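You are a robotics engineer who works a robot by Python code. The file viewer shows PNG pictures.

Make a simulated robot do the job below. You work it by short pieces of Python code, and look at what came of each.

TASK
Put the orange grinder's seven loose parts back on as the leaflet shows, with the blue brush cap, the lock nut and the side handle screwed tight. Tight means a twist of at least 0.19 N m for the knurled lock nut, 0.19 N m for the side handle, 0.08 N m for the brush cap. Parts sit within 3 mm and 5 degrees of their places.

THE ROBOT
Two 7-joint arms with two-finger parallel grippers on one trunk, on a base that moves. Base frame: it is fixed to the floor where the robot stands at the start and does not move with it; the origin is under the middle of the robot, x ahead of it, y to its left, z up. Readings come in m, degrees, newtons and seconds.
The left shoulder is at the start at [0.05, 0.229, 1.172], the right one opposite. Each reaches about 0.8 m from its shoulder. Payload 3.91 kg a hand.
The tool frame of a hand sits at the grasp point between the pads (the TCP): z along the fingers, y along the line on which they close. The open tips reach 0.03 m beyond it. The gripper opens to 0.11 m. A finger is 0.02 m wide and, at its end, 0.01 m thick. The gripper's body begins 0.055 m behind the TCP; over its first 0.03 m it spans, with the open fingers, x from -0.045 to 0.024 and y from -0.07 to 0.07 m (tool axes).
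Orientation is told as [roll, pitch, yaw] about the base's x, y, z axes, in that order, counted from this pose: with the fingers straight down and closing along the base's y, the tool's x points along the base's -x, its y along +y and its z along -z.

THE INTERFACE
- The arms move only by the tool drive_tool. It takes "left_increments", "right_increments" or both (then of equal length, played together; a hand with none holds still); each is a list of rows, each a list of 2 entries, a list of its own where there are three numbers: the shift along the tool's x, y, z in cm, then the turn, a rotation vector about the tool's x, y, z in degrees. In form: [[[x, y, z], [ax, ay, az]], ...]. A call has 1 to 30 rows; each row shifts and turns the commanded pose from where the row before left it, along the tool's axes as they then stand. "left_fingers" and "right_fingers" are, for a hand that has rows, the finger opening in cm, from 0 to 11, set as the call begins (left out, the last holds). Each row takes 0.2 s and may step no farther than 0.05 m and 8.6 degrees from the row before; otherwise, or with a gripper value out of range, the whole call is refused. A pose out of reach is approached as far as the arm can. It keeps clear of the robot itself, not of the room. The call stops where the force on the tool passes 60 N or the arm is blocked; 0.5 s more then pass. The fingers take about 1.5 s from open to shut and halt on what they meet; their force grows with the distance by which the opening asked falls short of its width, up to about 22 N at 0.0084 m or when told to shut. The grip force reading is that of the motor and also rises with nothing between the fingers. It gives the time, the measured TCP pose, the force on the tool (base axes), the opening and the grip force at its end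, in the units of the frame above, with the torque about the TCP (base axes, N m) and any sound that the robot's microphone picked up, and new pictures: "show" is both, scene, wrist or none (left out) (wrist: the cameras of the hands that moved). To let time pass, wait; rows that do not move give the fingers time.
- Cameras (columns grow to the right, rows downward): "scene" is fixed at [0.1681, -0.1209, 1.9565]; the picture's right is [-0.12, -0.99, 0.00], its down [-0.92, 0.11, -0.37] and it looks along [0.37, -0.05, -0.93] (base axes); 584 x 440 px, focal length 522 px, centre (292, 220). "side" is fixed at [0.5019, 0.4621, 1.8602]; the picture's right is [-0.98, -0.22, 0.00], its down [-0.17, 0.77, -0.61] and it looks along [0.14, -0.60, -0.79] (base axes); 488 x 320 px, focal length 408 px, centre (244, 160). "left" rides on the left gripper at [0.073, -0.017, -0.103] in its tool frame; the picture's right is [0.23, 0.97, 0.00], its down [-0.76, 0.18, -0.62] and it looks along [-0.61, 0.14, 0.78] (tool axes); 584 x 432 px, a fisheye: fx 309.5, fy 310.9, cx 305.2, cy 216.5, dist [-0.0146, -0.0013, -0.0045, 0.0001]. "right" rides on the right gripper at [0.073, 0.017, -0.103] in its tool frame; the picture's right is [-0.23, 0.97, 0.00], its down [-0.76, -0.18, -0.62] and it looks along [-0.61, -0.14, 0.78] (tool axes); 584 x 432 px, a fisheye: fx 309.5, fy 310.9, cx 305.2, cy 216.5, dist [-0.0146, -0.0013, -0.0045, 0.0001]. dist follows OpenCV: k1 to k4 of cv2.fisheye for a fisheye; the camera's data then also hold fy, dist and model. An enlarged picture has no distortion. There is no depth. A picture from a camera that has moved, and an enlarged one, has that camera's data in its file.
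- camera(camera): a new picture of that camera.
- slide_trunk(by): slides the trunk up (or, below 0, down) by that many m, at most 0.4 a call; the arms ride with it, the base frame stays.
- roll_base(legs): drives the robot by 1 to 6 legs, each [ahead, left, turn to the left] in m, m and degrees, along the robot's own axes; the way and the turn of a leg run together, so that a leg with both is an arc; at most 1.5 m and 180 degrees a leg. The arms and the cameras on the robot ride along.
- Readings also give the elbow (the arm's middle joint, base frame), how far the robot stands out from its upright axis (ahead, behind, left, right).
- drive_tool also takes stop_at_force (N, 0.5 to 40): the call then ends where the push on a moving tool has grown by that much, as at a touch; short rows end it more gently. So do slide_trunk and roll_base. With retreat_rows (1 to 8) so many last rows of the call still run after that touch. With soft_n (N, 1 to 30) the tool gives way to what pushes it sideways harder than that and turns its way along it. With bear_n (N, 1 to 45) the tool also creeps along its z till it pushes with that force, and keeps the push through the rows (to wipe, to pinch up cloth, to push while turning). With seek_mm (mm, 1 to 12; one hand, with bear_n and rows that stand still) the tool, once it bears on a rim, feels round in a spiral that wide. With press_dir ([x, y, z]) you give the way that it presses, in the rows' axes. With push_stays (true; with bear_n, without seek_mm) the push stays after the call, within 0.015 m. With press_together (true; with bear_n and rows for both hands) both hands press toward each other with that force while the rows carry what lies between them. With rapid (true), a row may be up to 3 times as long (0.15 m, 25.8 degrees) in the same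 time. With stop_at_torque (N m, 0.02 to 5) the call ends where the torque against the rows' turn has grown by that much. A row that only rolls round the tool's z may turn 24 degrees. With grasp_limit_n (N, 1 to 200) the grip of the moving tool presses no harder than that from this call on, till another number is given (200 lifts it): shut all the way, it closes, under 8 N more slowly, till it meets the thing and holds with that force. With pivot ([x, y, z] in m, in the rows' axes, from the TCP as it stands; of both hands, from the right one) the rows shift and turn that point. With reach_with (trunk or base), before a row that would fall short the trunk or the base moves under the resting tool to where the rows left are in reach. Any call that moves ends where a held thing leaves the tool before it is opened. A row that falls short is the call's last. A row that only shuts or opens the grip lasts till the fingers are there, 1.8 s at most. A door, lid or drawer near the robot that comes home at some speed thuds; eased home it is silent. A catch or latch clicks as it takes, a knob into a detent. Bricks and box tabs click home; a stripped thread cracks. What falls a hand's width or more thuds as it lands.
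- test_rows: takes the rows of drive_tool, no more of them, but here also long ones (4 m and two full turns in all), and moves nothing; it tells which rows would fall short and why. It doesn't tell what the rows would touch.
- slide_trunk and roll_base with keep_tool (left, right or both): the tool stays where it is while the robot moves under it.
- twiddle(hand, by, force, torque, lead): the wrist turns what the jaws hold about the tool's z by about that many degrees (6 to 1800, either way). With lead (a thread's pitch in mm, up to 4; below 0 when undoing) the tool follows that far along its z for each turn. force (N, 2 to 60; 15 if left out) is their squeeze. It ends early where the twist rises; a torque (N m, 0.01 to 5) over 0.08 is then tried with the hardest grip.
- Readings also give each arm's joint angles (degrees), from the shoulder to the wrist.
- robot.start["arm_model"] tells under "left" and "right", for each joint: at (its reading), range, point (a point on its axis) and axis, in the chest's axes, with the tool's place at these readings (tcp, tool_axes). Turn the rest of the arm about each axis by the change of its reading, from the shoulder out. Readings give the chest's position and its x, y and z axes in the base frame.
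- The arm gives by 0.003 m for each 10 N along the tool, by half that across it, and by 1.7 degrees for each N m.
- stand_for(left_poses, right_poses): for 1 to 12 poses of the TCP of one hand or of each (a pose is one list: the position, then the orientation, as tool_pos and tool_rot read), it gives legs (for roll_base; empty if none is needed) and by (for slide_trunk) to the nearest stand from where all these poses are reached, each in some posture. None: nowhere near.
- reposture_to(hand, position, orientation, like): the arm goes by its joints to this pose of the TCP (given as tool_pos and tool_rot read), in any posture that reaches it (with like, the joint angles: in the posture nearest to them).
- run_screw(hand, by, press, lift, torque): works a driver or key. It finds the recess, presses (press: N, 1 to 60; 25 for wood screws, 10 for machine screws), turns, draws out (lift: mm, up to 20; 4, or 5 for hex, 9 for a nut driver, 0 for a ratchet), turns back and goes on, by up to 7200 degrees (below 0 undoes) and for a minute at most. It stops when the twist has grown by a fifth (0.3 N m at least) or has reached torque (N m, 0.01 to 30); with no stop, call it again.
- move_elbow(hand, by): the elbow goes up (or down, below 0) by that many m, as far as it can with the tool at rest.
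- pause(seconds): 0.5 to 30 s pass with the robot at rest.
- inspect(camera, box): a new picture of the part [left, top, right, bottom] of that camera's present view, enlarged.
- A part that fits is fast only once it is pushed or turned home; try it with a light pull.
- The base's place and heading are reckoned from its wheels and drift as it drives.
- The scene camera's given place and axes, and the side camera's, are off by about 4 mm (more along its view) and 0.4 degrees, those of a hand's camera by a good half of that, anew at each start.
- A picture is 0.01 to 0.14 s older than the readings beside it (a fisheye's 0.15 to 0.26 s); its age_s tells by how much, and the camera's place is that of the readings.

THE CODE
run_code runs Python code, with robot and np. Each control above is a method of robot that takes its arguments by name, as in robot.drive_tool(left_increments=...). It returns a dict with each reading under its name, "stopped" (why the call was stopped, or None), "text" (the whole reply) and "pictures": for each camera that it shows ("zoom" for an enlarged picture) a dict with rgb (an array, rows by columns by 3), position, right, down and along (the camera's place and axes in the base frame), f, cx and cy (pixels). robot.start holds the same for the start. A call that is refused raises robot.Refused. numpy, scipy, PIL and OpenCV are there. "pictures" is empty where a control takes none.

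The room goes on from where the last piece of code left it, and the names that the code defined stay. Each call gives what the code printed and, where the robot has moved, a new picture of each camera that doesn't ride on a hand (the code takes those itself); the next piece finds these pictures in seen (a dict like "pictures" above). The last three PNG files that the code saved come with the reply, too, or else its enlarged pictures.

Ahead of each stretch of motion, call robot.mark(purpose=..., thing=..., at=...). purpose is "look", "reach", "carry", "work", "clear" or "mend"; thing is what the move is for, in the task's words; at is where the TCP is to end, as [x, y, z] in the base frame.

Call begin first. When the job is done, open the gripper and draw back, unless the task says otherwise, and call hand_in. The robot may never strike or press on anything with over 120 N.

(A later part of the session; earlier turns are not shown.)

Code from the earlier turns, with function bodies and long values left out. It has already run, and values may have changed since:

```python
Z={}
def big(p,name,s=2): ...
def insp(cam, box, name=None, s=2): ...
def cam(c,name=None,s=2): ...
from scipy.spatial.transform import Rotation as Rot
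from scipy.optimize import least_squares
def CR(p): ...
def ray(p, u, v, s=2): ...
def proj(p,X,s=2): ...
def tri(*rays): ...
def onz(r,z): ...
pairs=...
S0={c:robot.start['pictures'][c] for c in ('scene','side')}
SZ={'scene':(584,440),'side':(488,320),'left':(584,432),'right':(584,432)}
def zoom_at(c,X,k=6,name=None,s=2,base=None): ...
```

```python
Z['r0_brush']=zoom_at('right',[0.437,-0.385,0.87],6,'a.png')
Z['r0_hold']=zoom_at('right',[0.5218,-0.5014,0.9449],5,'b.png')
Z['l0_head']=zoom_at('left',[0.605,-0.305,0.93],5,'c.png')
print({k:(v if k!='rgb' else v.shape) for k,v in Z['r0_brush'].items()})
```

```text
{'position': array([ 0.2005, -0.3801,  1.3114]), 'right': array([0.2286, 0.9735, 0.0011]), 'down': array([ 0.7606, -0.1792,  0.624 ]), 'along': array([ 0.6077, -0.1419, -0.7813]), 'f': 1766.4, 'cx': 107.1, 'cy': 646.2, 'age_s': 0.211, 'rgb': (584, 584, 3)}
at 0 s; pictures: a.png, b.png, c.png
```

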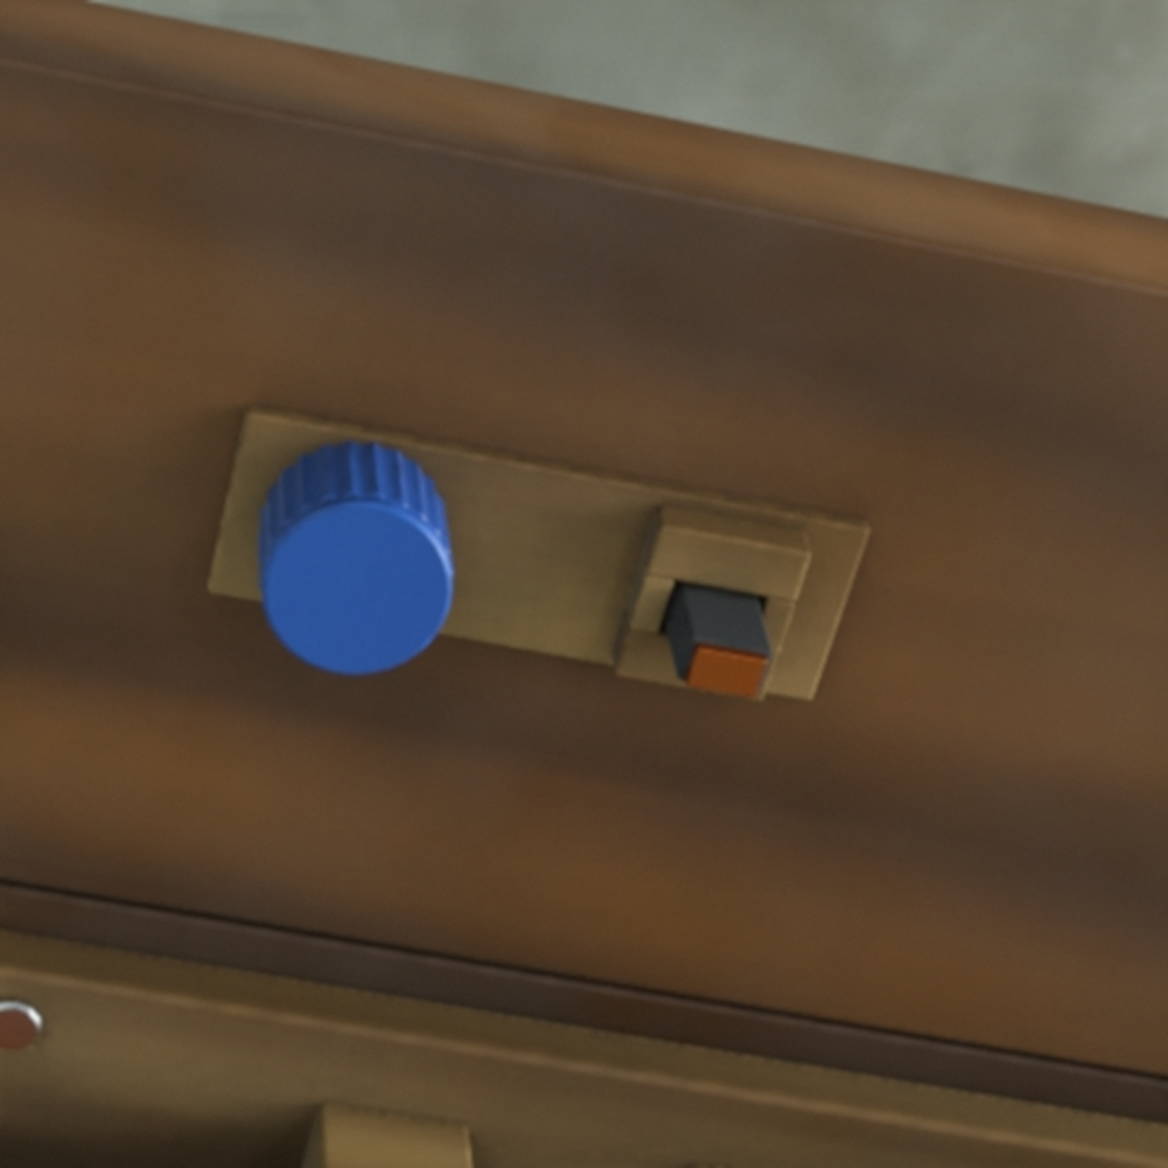

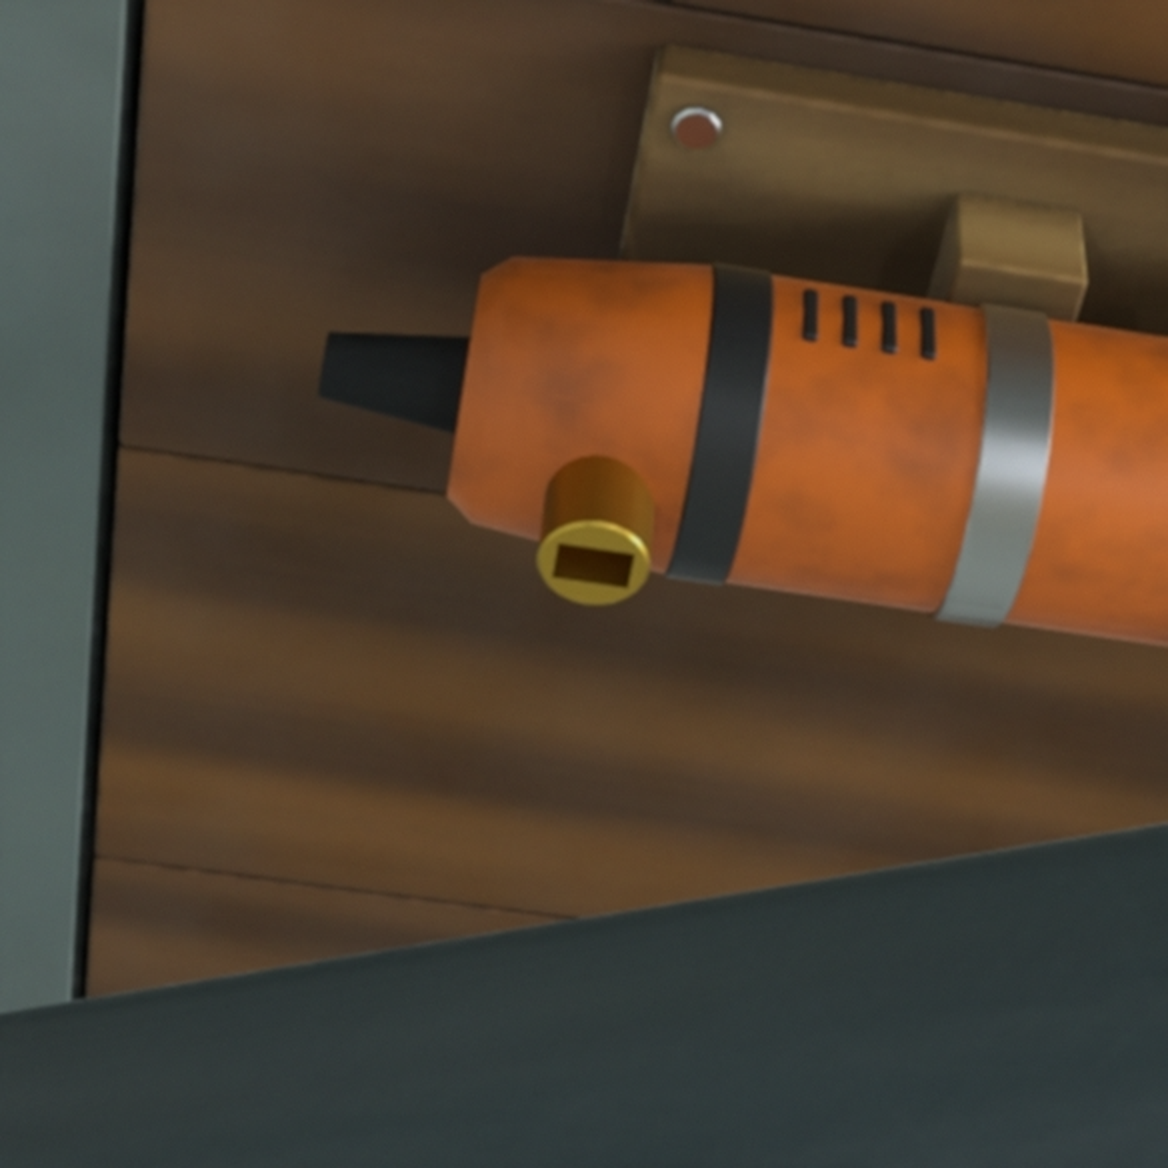

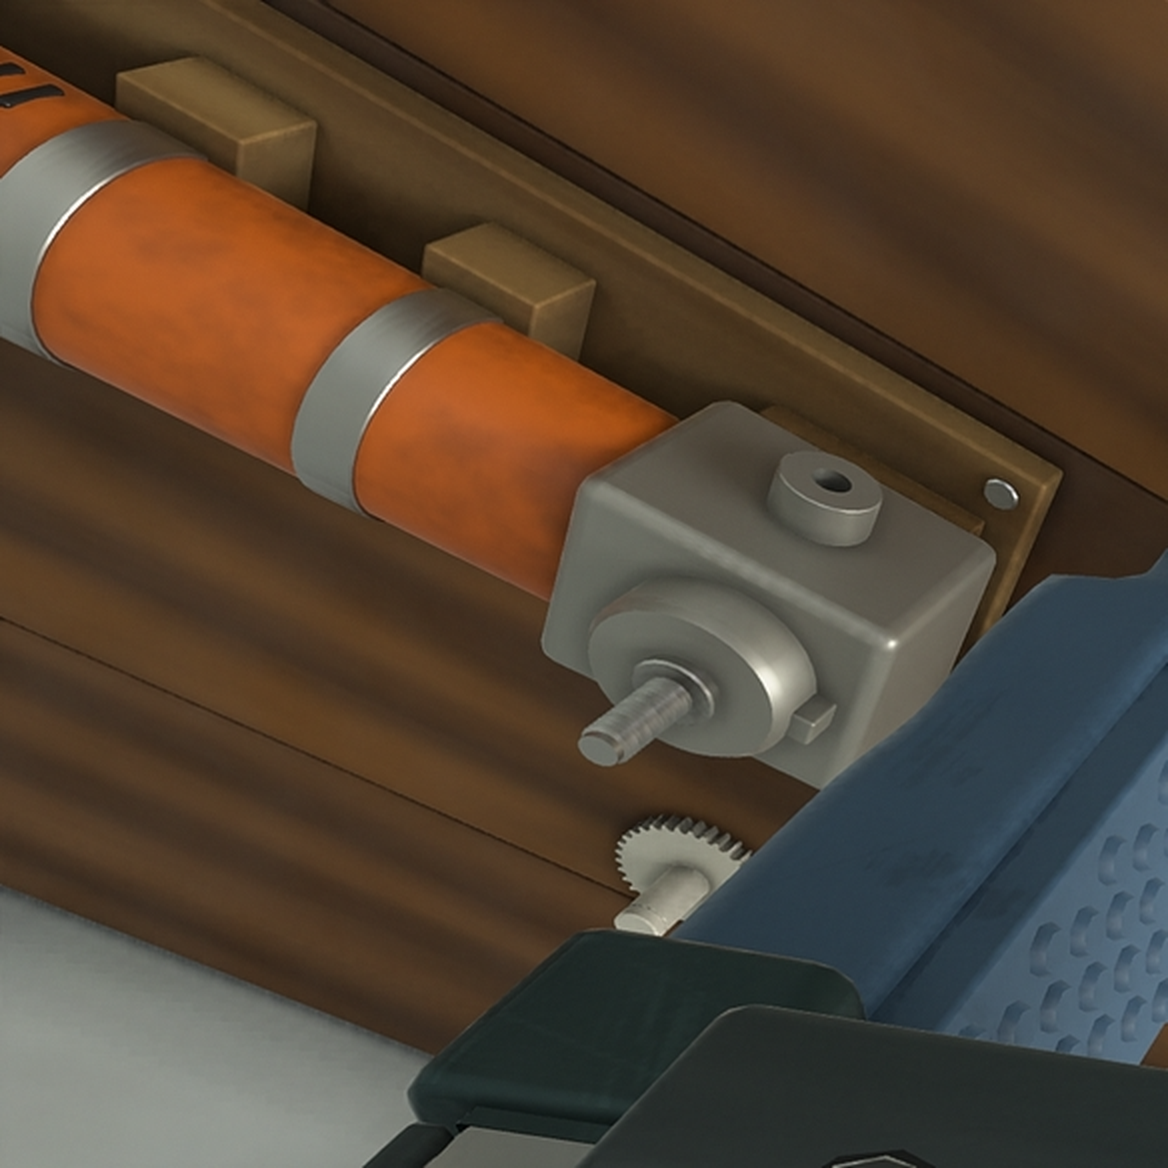

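```python
Z['c_guard']=zoom_at('scene',[0.70,-0.19,0.875],6,'a.png')
Z['c_wheel']=zoom_at('scene',[0.735,-0.08,0.88],6,'b.png')
Z['c_nut']=zoom_at('scene',[0.60,-0.10,0.875],6,'c.png')
```

```text
at 0 s; pictures: a.png, b.png, c.png
```

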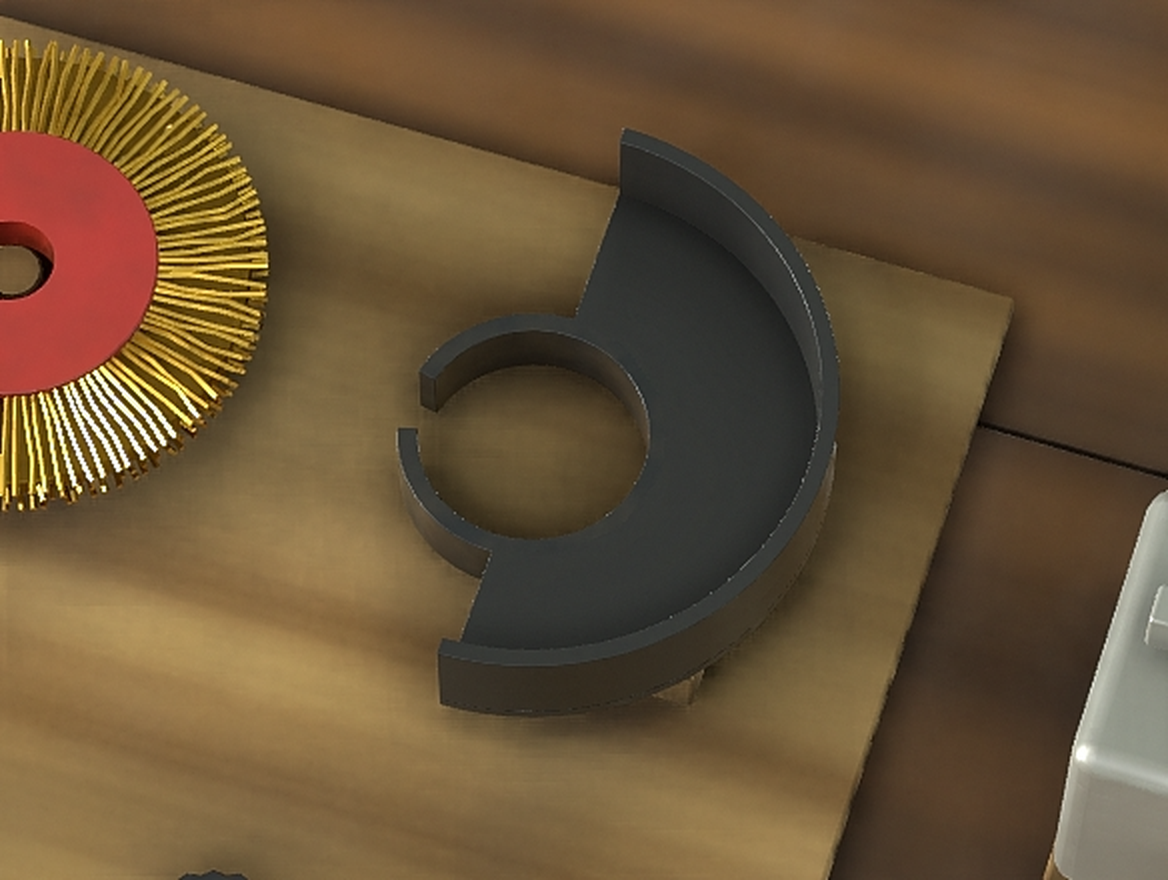

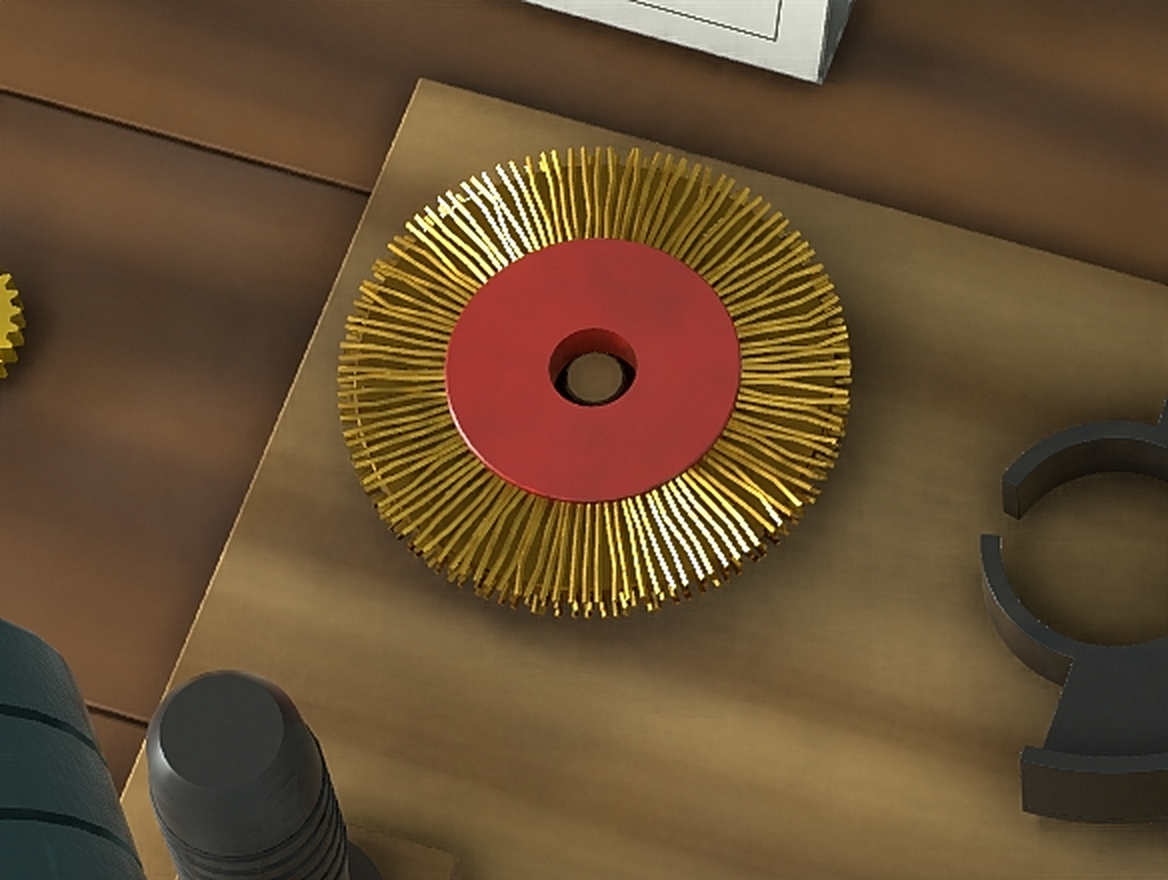

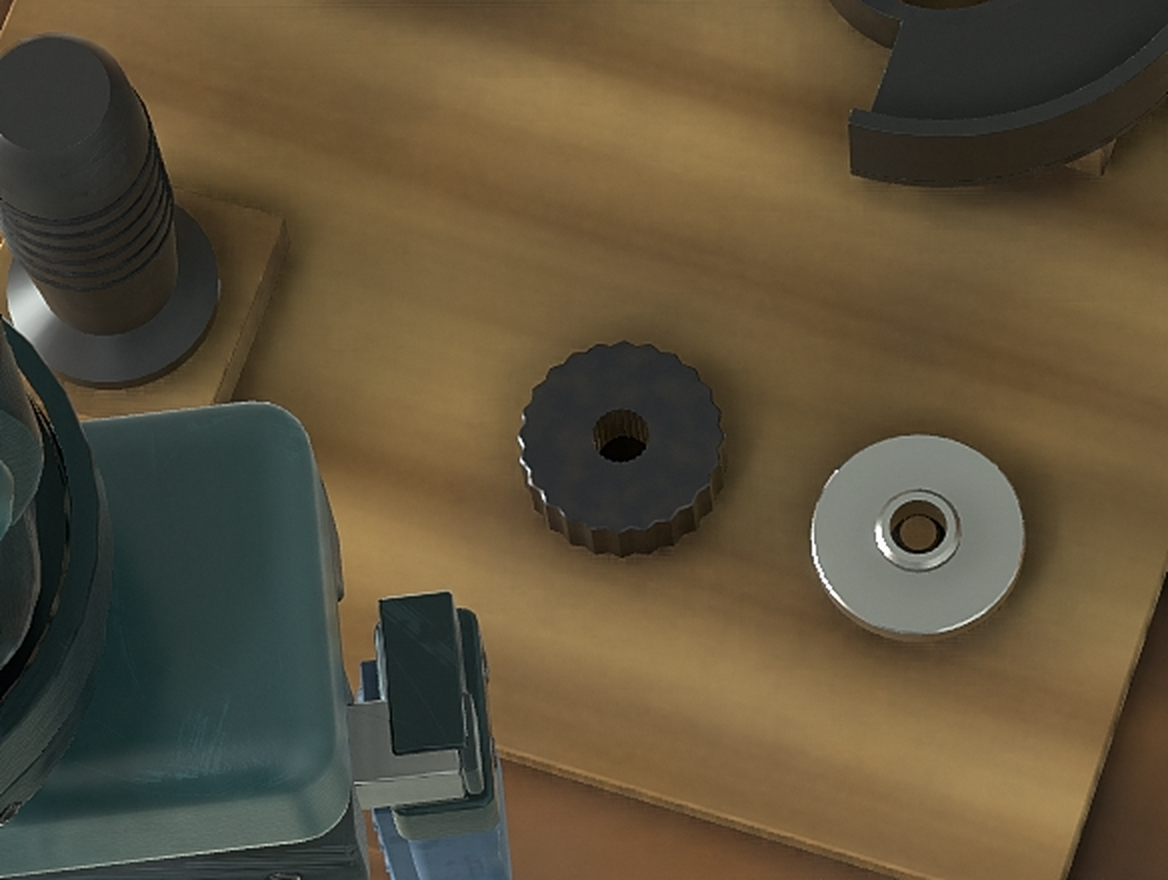

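```python
Z['l0_handle']=zoom_at('left',[0.6407,-0.0148,0.91],5,'a.png')
Z['l0_nut']=zoom_at('left',[0.60,-0.125,0.87],5,'b.png')
Z['l0_wheel']=zoom_at('left',[0.72,-0.11,0.875],5,'c.png')
```

```text
at 0 s; pictures: a.png, b.png, c.png
```

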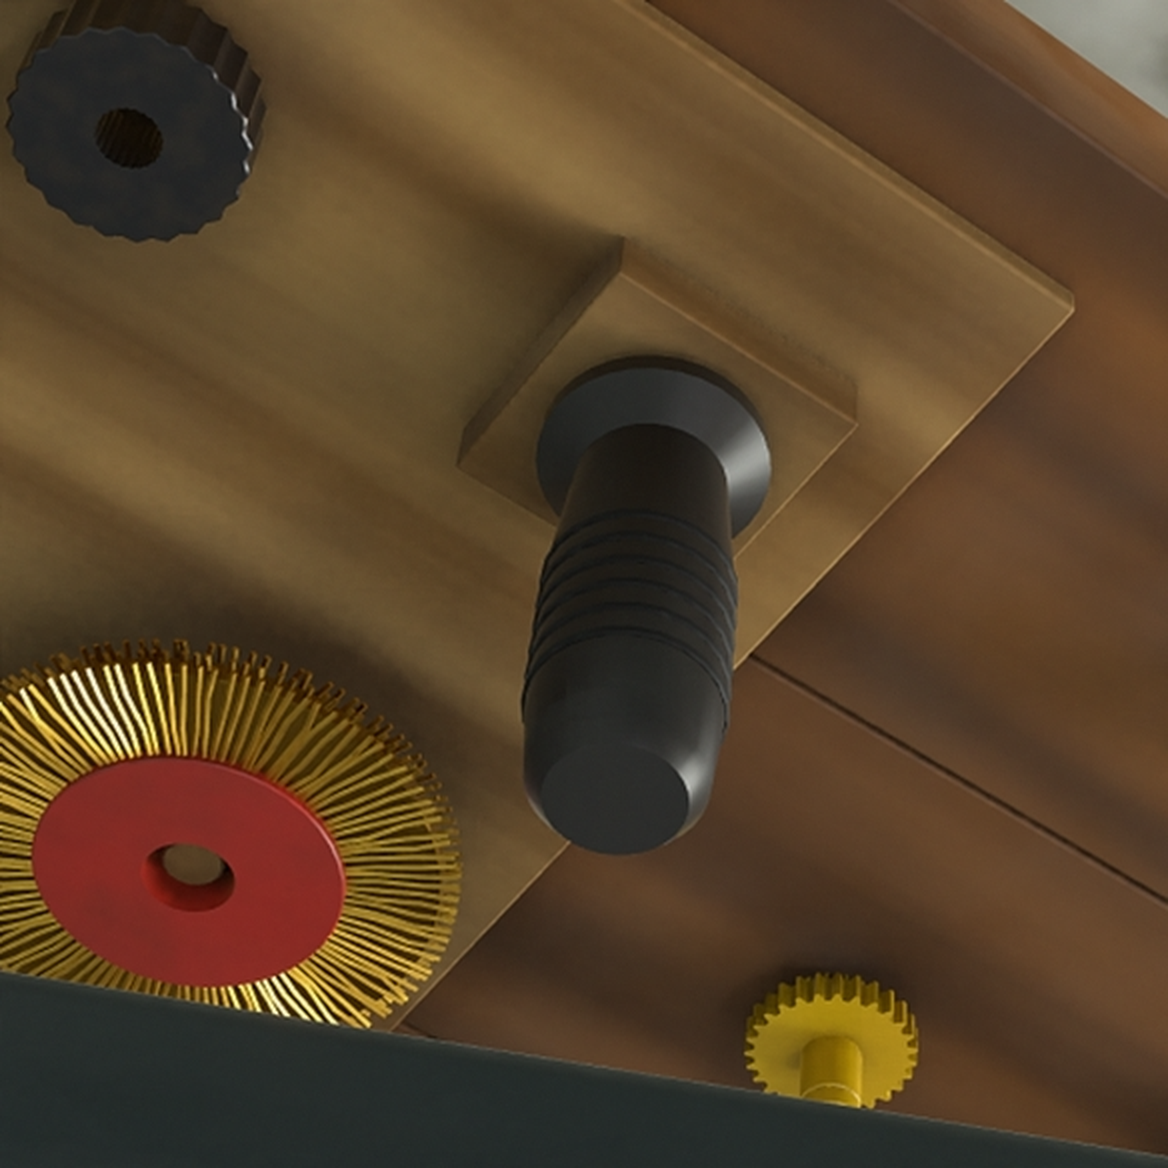

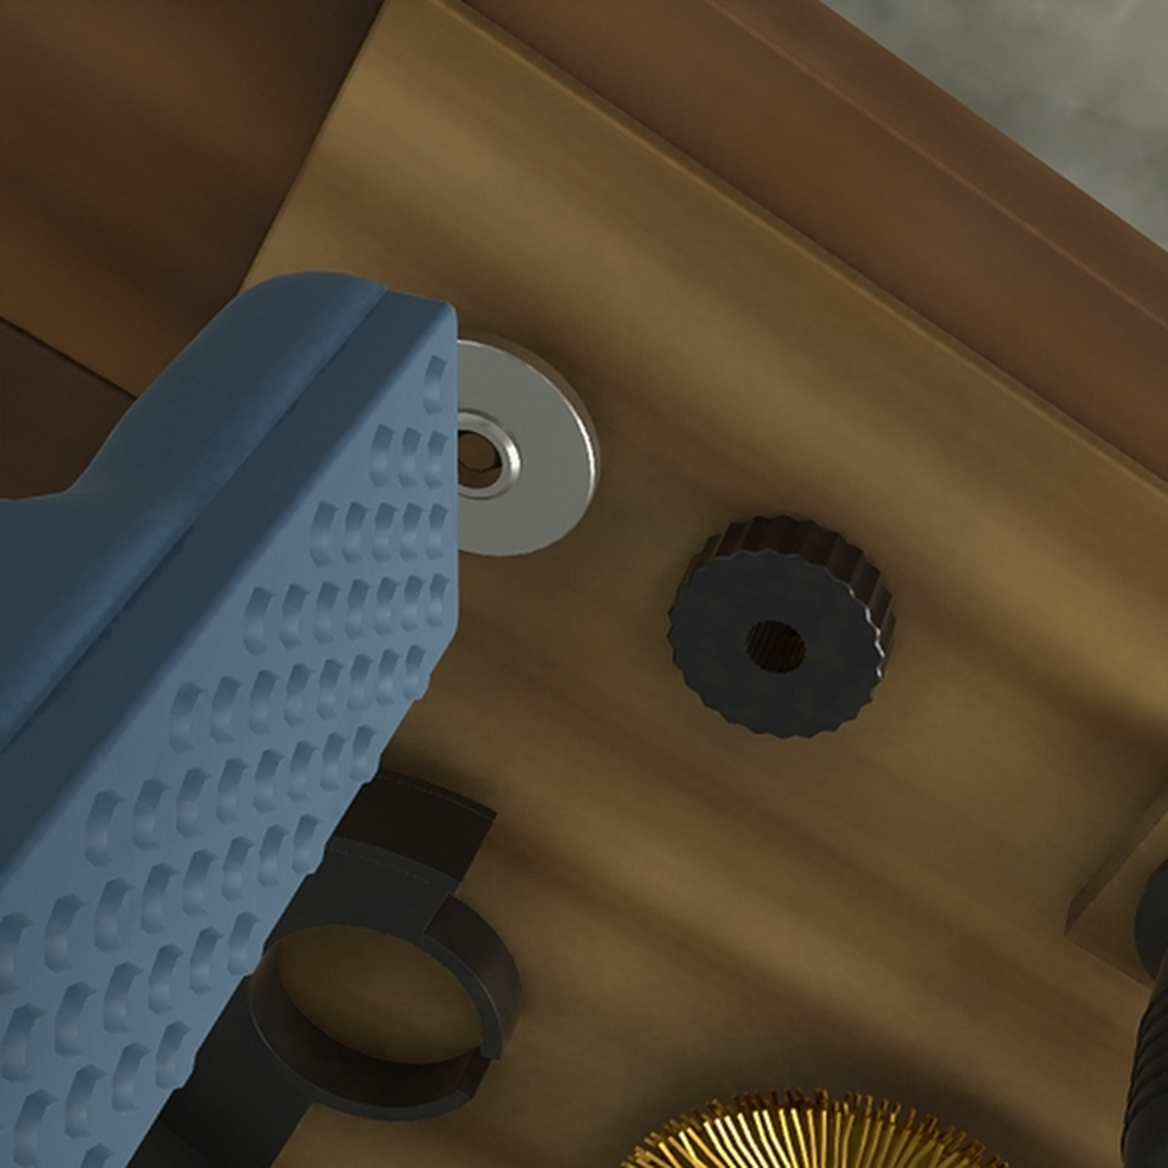

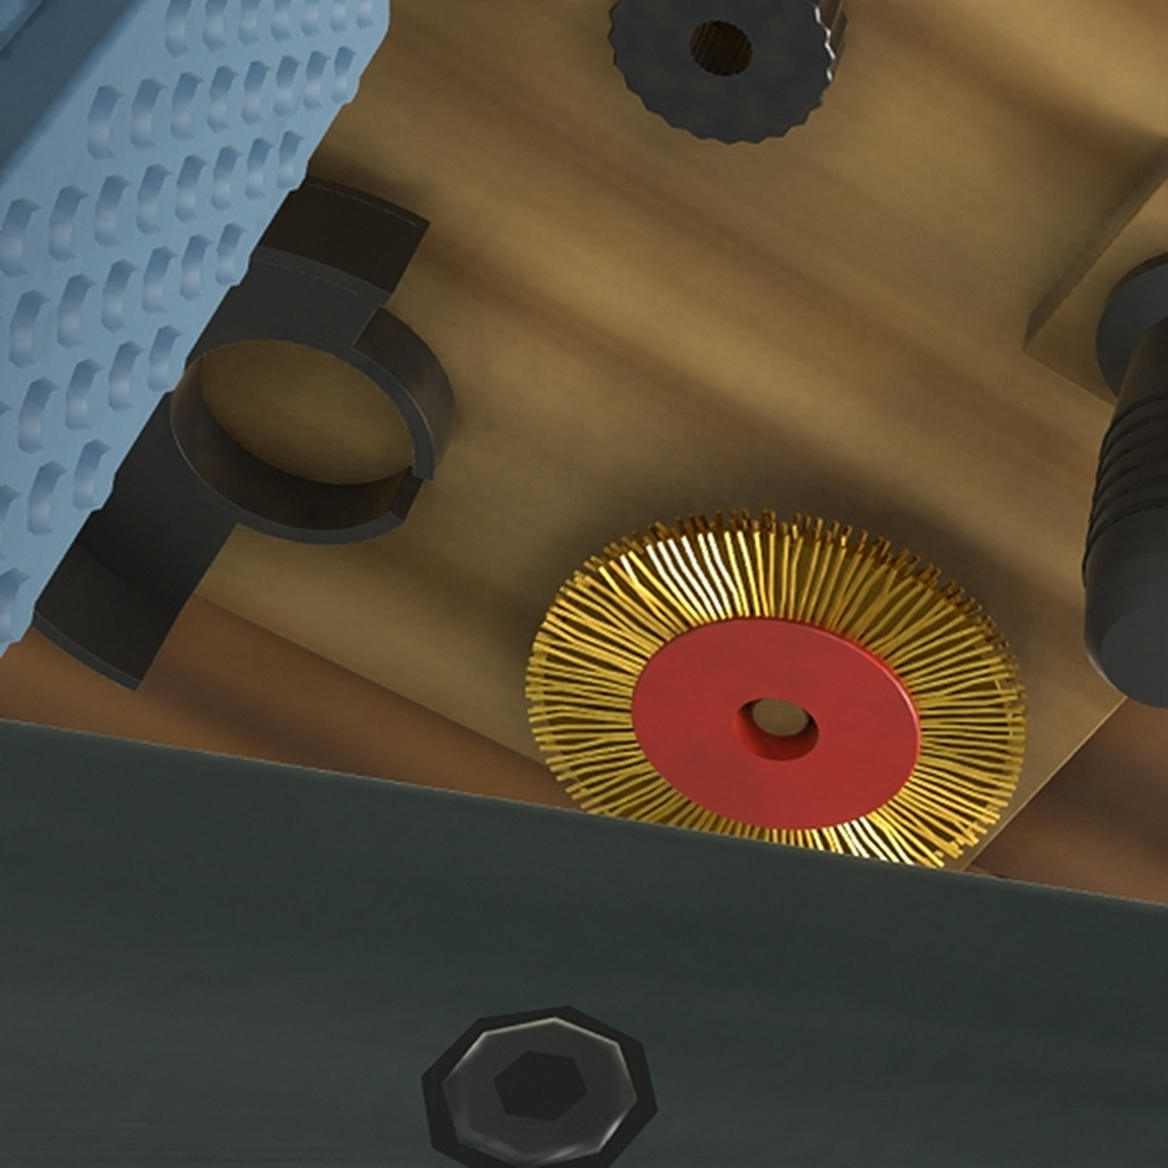

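```python
Z['s_guard']=zoom_at('side',[0.70,-0.19,0.875],6,'a.png')
Z['s_nut']=zoom_at('side',[0.61,-0.09,0.875],6,'b.png')
Z['s_hold']=zoom_at('side',[0.49,-0.44,0.91],6,'c.png')
```

```text
at 0 s; pictures: a.png, b.png, c.png
```

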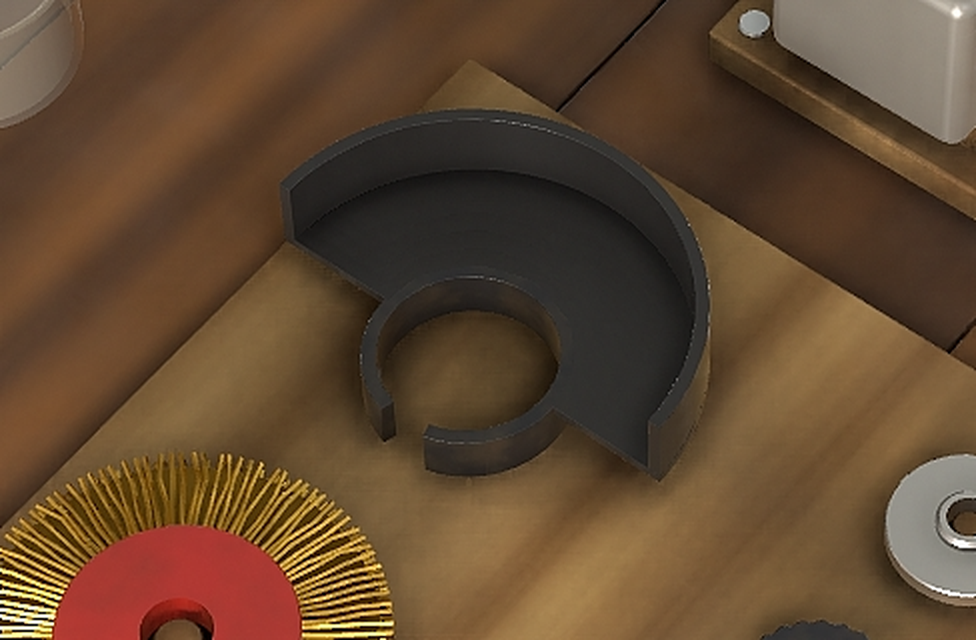

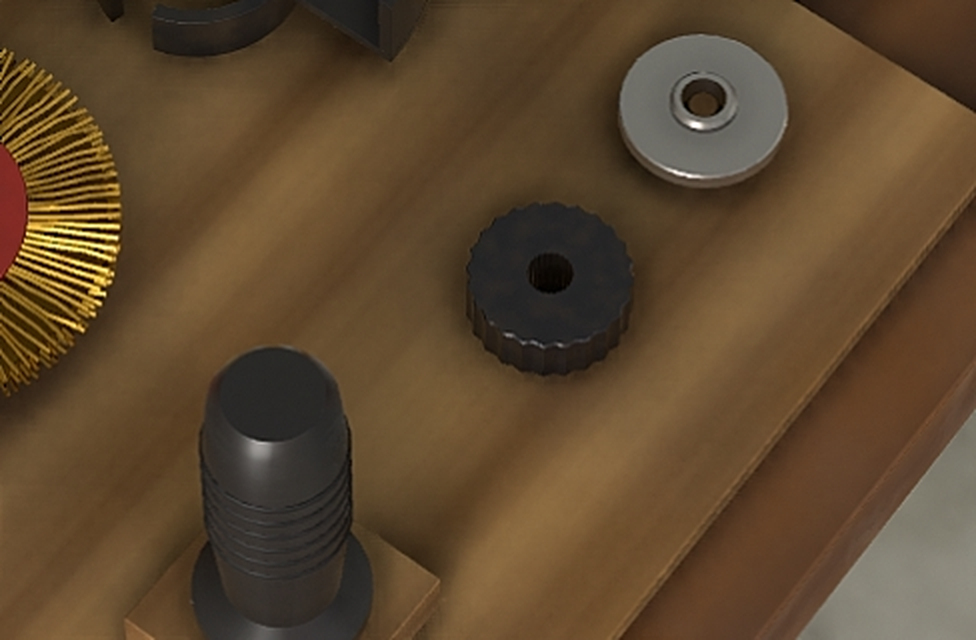

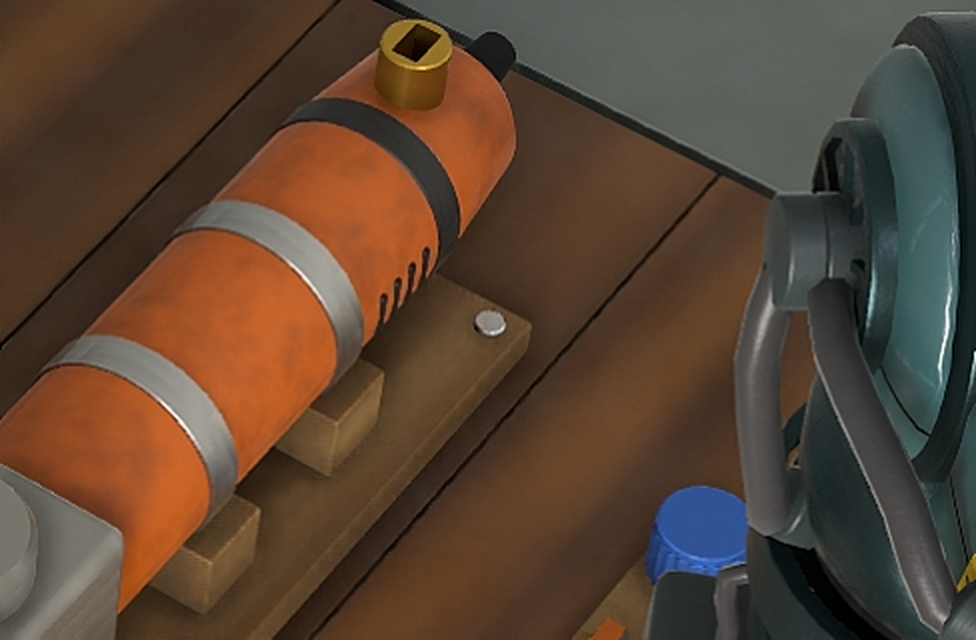

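```python
Z['l0_brush']=zoom_at('left',[0.45,-0.39,0.87],6,'a.png')
Z['r0_head']=zoom_at('right',[0.585,-0.30,0.90],6,'b.png')
Z['s_brush']=zoom_at('side',[0.47,-0.36,0.87],6,'c.png')
for k in ['left_tool_pos','left_tool_rot','right_tool_pos','right_tool_rot','right_joint angles','chest position','robot x, y, heading']: print(k,repr(robot.start[k]))
r=robot.camera(camera='right'); print(r['text']); print(r.keys())
```

```text
left_tool_pos [0.4167, -0.0192, 1.1909]
left_tool_rot [-0.1, 0.1, -0.1]
right_tool_pos [0.2722, -0.3949, 1.2095]
right_tool_rot [-0.1, 0.0, -0.1]
right_joint angles [24.2, 111.6, 8.9, 115.8, 124.7, -109.7, 29.0]
chest position [0.0005, -0.0006, 1.1725]
robot x, y, heading [0.0005, -0.0015, 0.1]
taken
dict_keys(['stopped', 'text', 'taken', 'pictures'])
at 0 s; pictures: a.png, b.png, c.png
```

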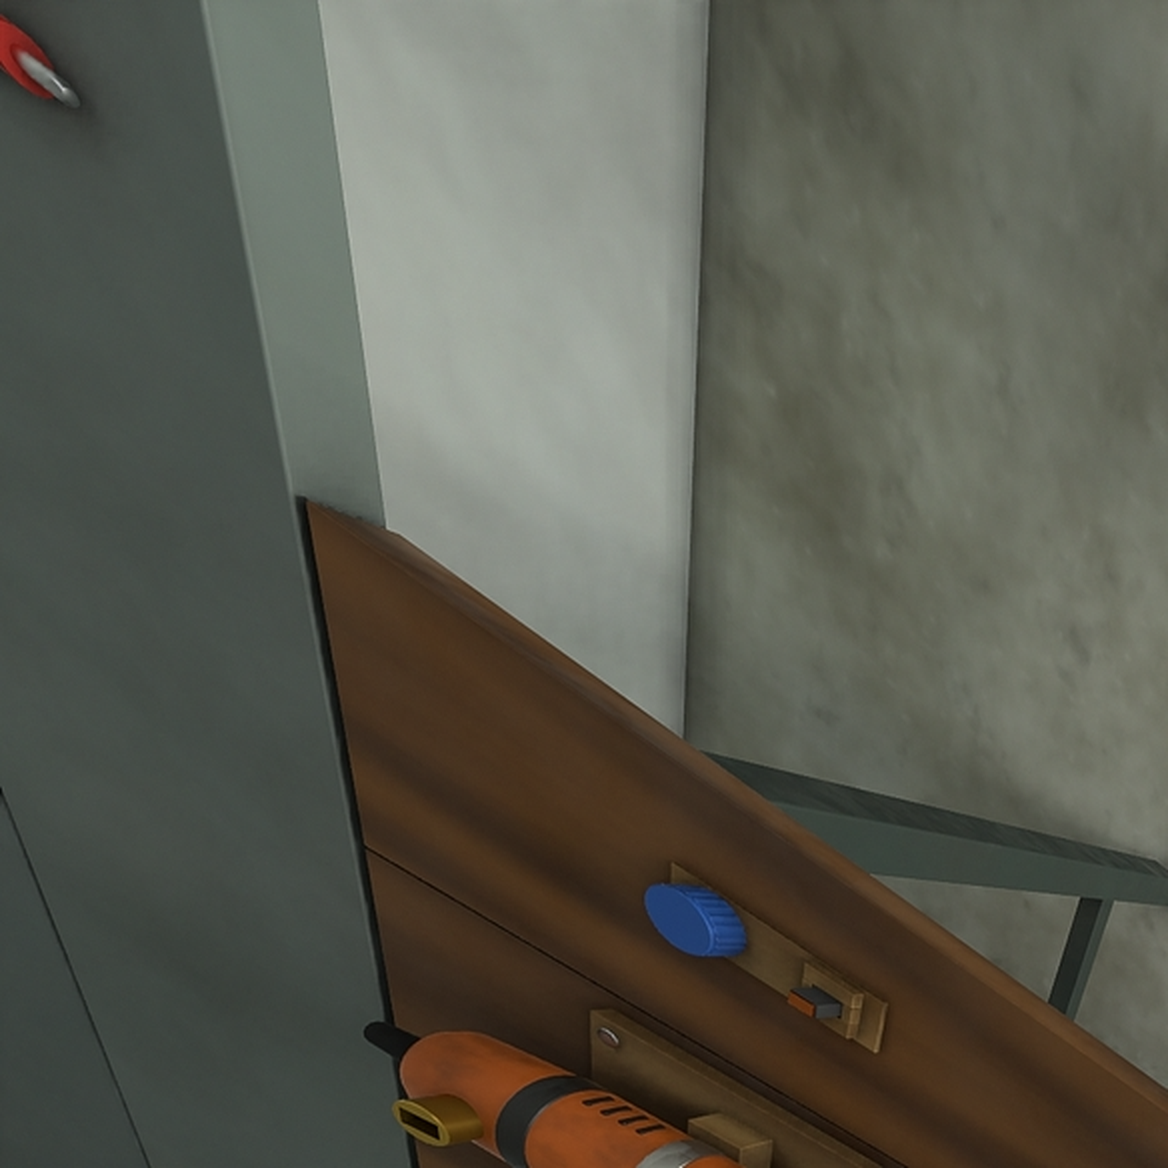

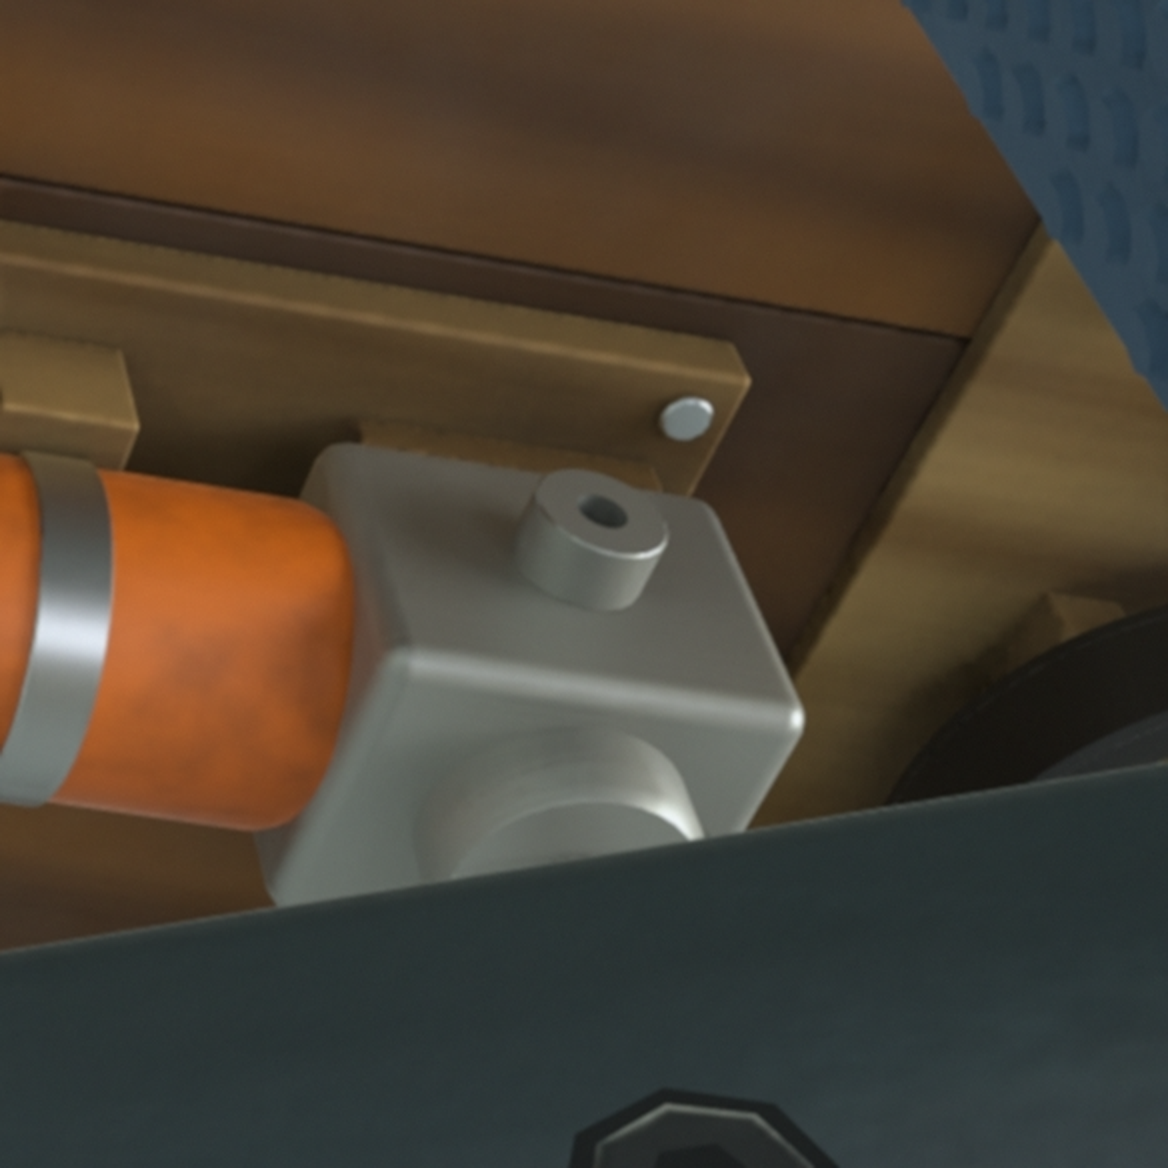

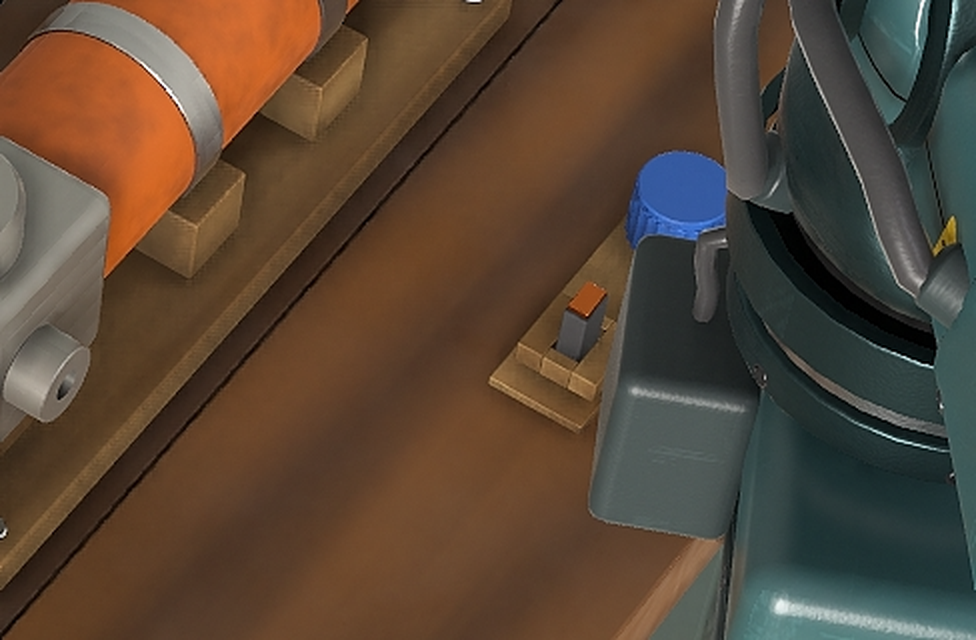

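```python
OBS=[] # (point, picture key, u, v)
def add(pic,**kw):
    for k,v in kw.items(): OBS.append((k,pic,v[0],v[1]))
def camname(key):
    return CAMOF[key]
CAMOF={}
for k in Z:
    if k in('g','p','l1') or k.startswith('c_'): CAMOF[k]=('scene',None)
    elif k.startswith('s_') or k=='l2': CAMOF[k]=('side',None)
    elif k.lower().startswith('l0'): CAMOF[k]=('left','L0')
    elif k.lower().startswith('r0'): CAMOF[k]=('right','R0')
add('c_hold',hold=(586,438.5),screw2=(385.5,763))
add('r0_hold',hold=(593.5,566),screw2=(696,131))
add('s_hold',hold=(416,42),screw2=(490,321))
add('l0_brush',hold=(418,1123),screw2=(607,1038),cap=(677,918),brush=(801,1002))
add('c_brush',brush=(475,376),cap=(757,470),sb1=(364,313),sb2=(327,452),sb3=(814,597),sb4=(849,457))
add('r0_brush',brush=(727,672),cap=(357,588),sb1=(813,699),sb2=(870,527),sb3=(248,412),sb4=(208,591))
add('s_brush',brush=(587,299),cap=(683,187),sb1=(489,378),sb2=(578,428))
add('c_head',spin=(624,294),boss=(520,665),screw1=(373.5,680),b2=(317,30))
add('s_h',spin=(375,132),boss=(503,409),screw1=(423,553),screw3=(173,403))
add('l0_head',spin=(598,748),boss=(832,480),screw1=(1000,494))
add('r0_head',boss=(604,511),screw1=(687,420))
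add('c_wheel',wheel=(592.5,366),handle=(221,730),b1=(421,79))
add('l0_wheel',wheel=(775,730),nut=(721,48))
add('l0_handle',handle=(616,798),nut=(128.5,138),wheel=(188,877),b4=(1074,310),hb1=(622,273),hb2=(857,424),hb4=(458,465))
add('c_nut',nut=(621,435),flange=(918,526),hb4=(283,217))
add('s_nut',nut=(550,273),flange=(704,96),handle=(273,394),hb1=(439,581))
add('s_p',wheel=(319,290),b1=(152,337),b4=(528,608),b3=(811,259))
add('s_guard',b2=(471,60),gt1=(281,184),gt2=(659,425),gg1=(383,406),gg2=(424,435))
add('c_guard',b2=(1014,299),gt1=(625,128),gt2=(438,651),gg1=(420,371),gg2=(398,429))
add('l0_wheel',gt1=(135,691),gg1=(404,521),gg2=(433,479))
EQZ=[('screw1','screw2'),('b1','b2'),('b1','b4'),('sb1','sb2'),('sb1','sb3'),('sb1','sb4'),('gt1','gt2')]
def corr(p,dm,dp=None):
    q=dict(p); R=CR(p); o=np.array(p['position'],float)
    o=o+R@dm[:3]; R=R@Rot.from_rotvec(dm[3:]).as_matrix()
    if dp is not None:
        o=o+dp[:3]; R=Rot.from_rotvec(dp[3:]).as_matrix()@R
    q['position']=o; q['right'],q['down'],q['along']=R.T
    return q
MC={}; PC={}; PT={}
def C(key):
    c,s=CAMOF[key]
    return corr(Z[key],MC.get(c,np.zeros(6)),PC.get(s))
def BA(sp=0.0008,sr=0.07,verbose=True):
    from collections import Counter
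    views={}
    for n,k,u,v in OBS: views.setdefault(n,set()).add(CAMOF[k])
    names=[n for n in views if len(views[n])>1]
    obs=[o for o in OBS if o[0] in names]
    cams=['scene','side','left','right']; stops=sorted({CAMOF[o[1]][1] for o in obs}-{None})
    X0=[tri(*[ray(Z[k],u,v) for m,k,u,v in obs if m==n])[0] for n in names]
    x0=np.r_[np.zeros(6*(len(cams)+len(stops))),np.ravel(X0)]
    keys=sorted({o[1] for o in obs})
    byk={k:([names.index(o[0]) for o in obs if o[1]==k],np.array([o[2:] for o in obs if o[1]==k],float)) for k in keys}
    def un(x):
        m={c:x[6*i:6*i+6] for i,c in enumerate(cams)}; o=6*len(cams)
        s={c:x[o+6*i:o+6*i+6] for i,c in enumerate(stops)}; o+=6*len(stops)
        return m,s,x[o:].reshape(-1,3)
    def f(x,det=False):
        m,s,X=un(x); r=[]; D={}
        for k in keys:
            c,st=CAMOF[k]; q=corr(Z[k],m[c],s.get(st))
            e=proj(q,X[byk[k][0]])-byk[k][1]; D[k]=e
            dist=np.linalg.norm(X[byk[k][0]]-q['position'],axis=1)
            sig=np.hypot(1.0,0.00008*2*Z[k]['f']/dist)
            r.append((e/sig[:,None]).ravel())
        for c in cams:
            a,b=(0.003,0.3) if c in('scene','side') else (0.0018,0.18)
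            r.append(m[c][:3]/np.array([a,a,a*1.5])); r.append(m[c][3:]/np.radians(b))
        for c in stops:
            r.append(s[c][:3]/sp); r.append(s[c][3:]/np.radians(sr))
        r.append([(X[names.index(a),2]-X[names.index(b),2])/0.0003 for a,b in EQZ if a in names and b in names])
        return D if det else np.concatenate(r)
    sol=least_squares(f,x0,x_scale=0.001,loss='soft_l1',f_scale=2.0)
    m,s,X=un(sol.x); MC.update(m); PC.update(s); PT.update(dict(zip(names,X)))
    cov=np.linalg.inv(sol.jac.T@sol.jac); sd=np.sqrt(np.diag(cov)); ms,ss,Xs=un(sd)
    for c in cams: print(c,m[c][:3]*1000,np.degrees(m[c][3:]),'sd',(ms[c][:3]*1000).round(1))
    for c in stops: print(c,(s[c][:3]*1000).round(2),np.degrees(s[c][3:]).round(2))
    if verbose:
        for n,x,e in zip(names,X,Xs): print(n,x,(e*1000).round(1))
    D=f(sol.x,True)
    for k in D:
        for i,e in zip(byk[k][0],D[k]):
            if np.abs(e).max()>3: print('res',k,names[i],e.round(1))
    print('cost',sol.cost)
BA()
```

```text
scene [ 1.6038  3.2578 -2.4545] [ 0.0559 -0.2634 -0.0036] sd [2.2 2.1 2.7]
side [ 0.8304  2.109  -0.9246] [-0.0473 -0.081   0.1209] sd [2.3 2.1 3.2]
left [-1.3794  1.4596  0.9942] [ 0.1179 -0.1091 -0.0248] sd [1.5 1.5 1.9]
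right [ 0.794  -0.2312  0.0103] [0.0929 0.1754 0.1366] sd [1.6 1.5 1.9]
L0 [ 0.32 -0.19  0.1 ] [-0.02  0.01 -0.01]
R0 [ 0.    0.16 -0.03] [ 0.03  0.01 -0.  ]
hold [ 0.5212 -0.4995  0.9417] [2.2 2.2 2.7]
screw2 [ 0.4894 -0.476   0.8653] [2.1 2.2 3. ]
cap [ 0.4251 -0.4094  0.8732] [2.  2.  2.9]
brush [ 0.447  -0.362   0.8776] [2.  1.9 2.8]
sb1 [ 0.4677 -0.3495  0.8538] [2.  1.9 3. ]
sb2 [ 0.4427 -0.3381  0.8536] [2.  1.8 3. ]
sb3 [ 0.4054 -0.4198  0.8536] [2. 2. 3.]
sb4 [ 0.4303 -0.4314  0.8539] [2.  2.1 3. ]
spin [ 0.6103 -0.3052  0.9741] [2.2 1.8 2.5]
boss [ 0.5721 -0.2874  0.8998] [2.2 1.8 2.8]
screw1 [ 0.586  -0.2651  0.8652] [2.2 1.8 3. ]
b2 [ 0.7283 -0.2761  0.8567] [2.7 1.9 3. ]
wheel [ 0.7473 -0.0794  0.8839] [2.7 1.8 2.9]
handle [ 0.6409 -0.0108  0.9613] [2.2 1.7 2.6]
b1 [ 0.8323 -0.0491  0.8566] [3. 2. 3.]
nut [ 0.6003 -0.1032  0.8713] [2.2 1.7 2.9]
b4 [0.6057 0.0546 0.8567] [2.2 1.9 3. ]
hb1 [ 0.6085 -0.0224  0.8691] [2.2 1.7 2.9]
hb4 [ 0.6542 -0.0434  0.8676] [2.5 1.8 3.2]
flange [ 0.5742 -0.1563  0.8737] [2.2 1.7 2.9]
gt1 [ 0.7558 -0.2012  0.8938] [2.7 1.8 2.8]
gt2 [ 0.649  -0.1524  0.8938] [2.3 1.7 2.8]
gg1 [ 0.7188 -0.1562  0.8728] [2.6 1.8 2.9]
gg2 [ 0.707  -0.1507  0.8725] [2.5 1.8 2.9]
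cost 25.306335704308893
at 0 s; pictures: none, as the robot has not moved
```

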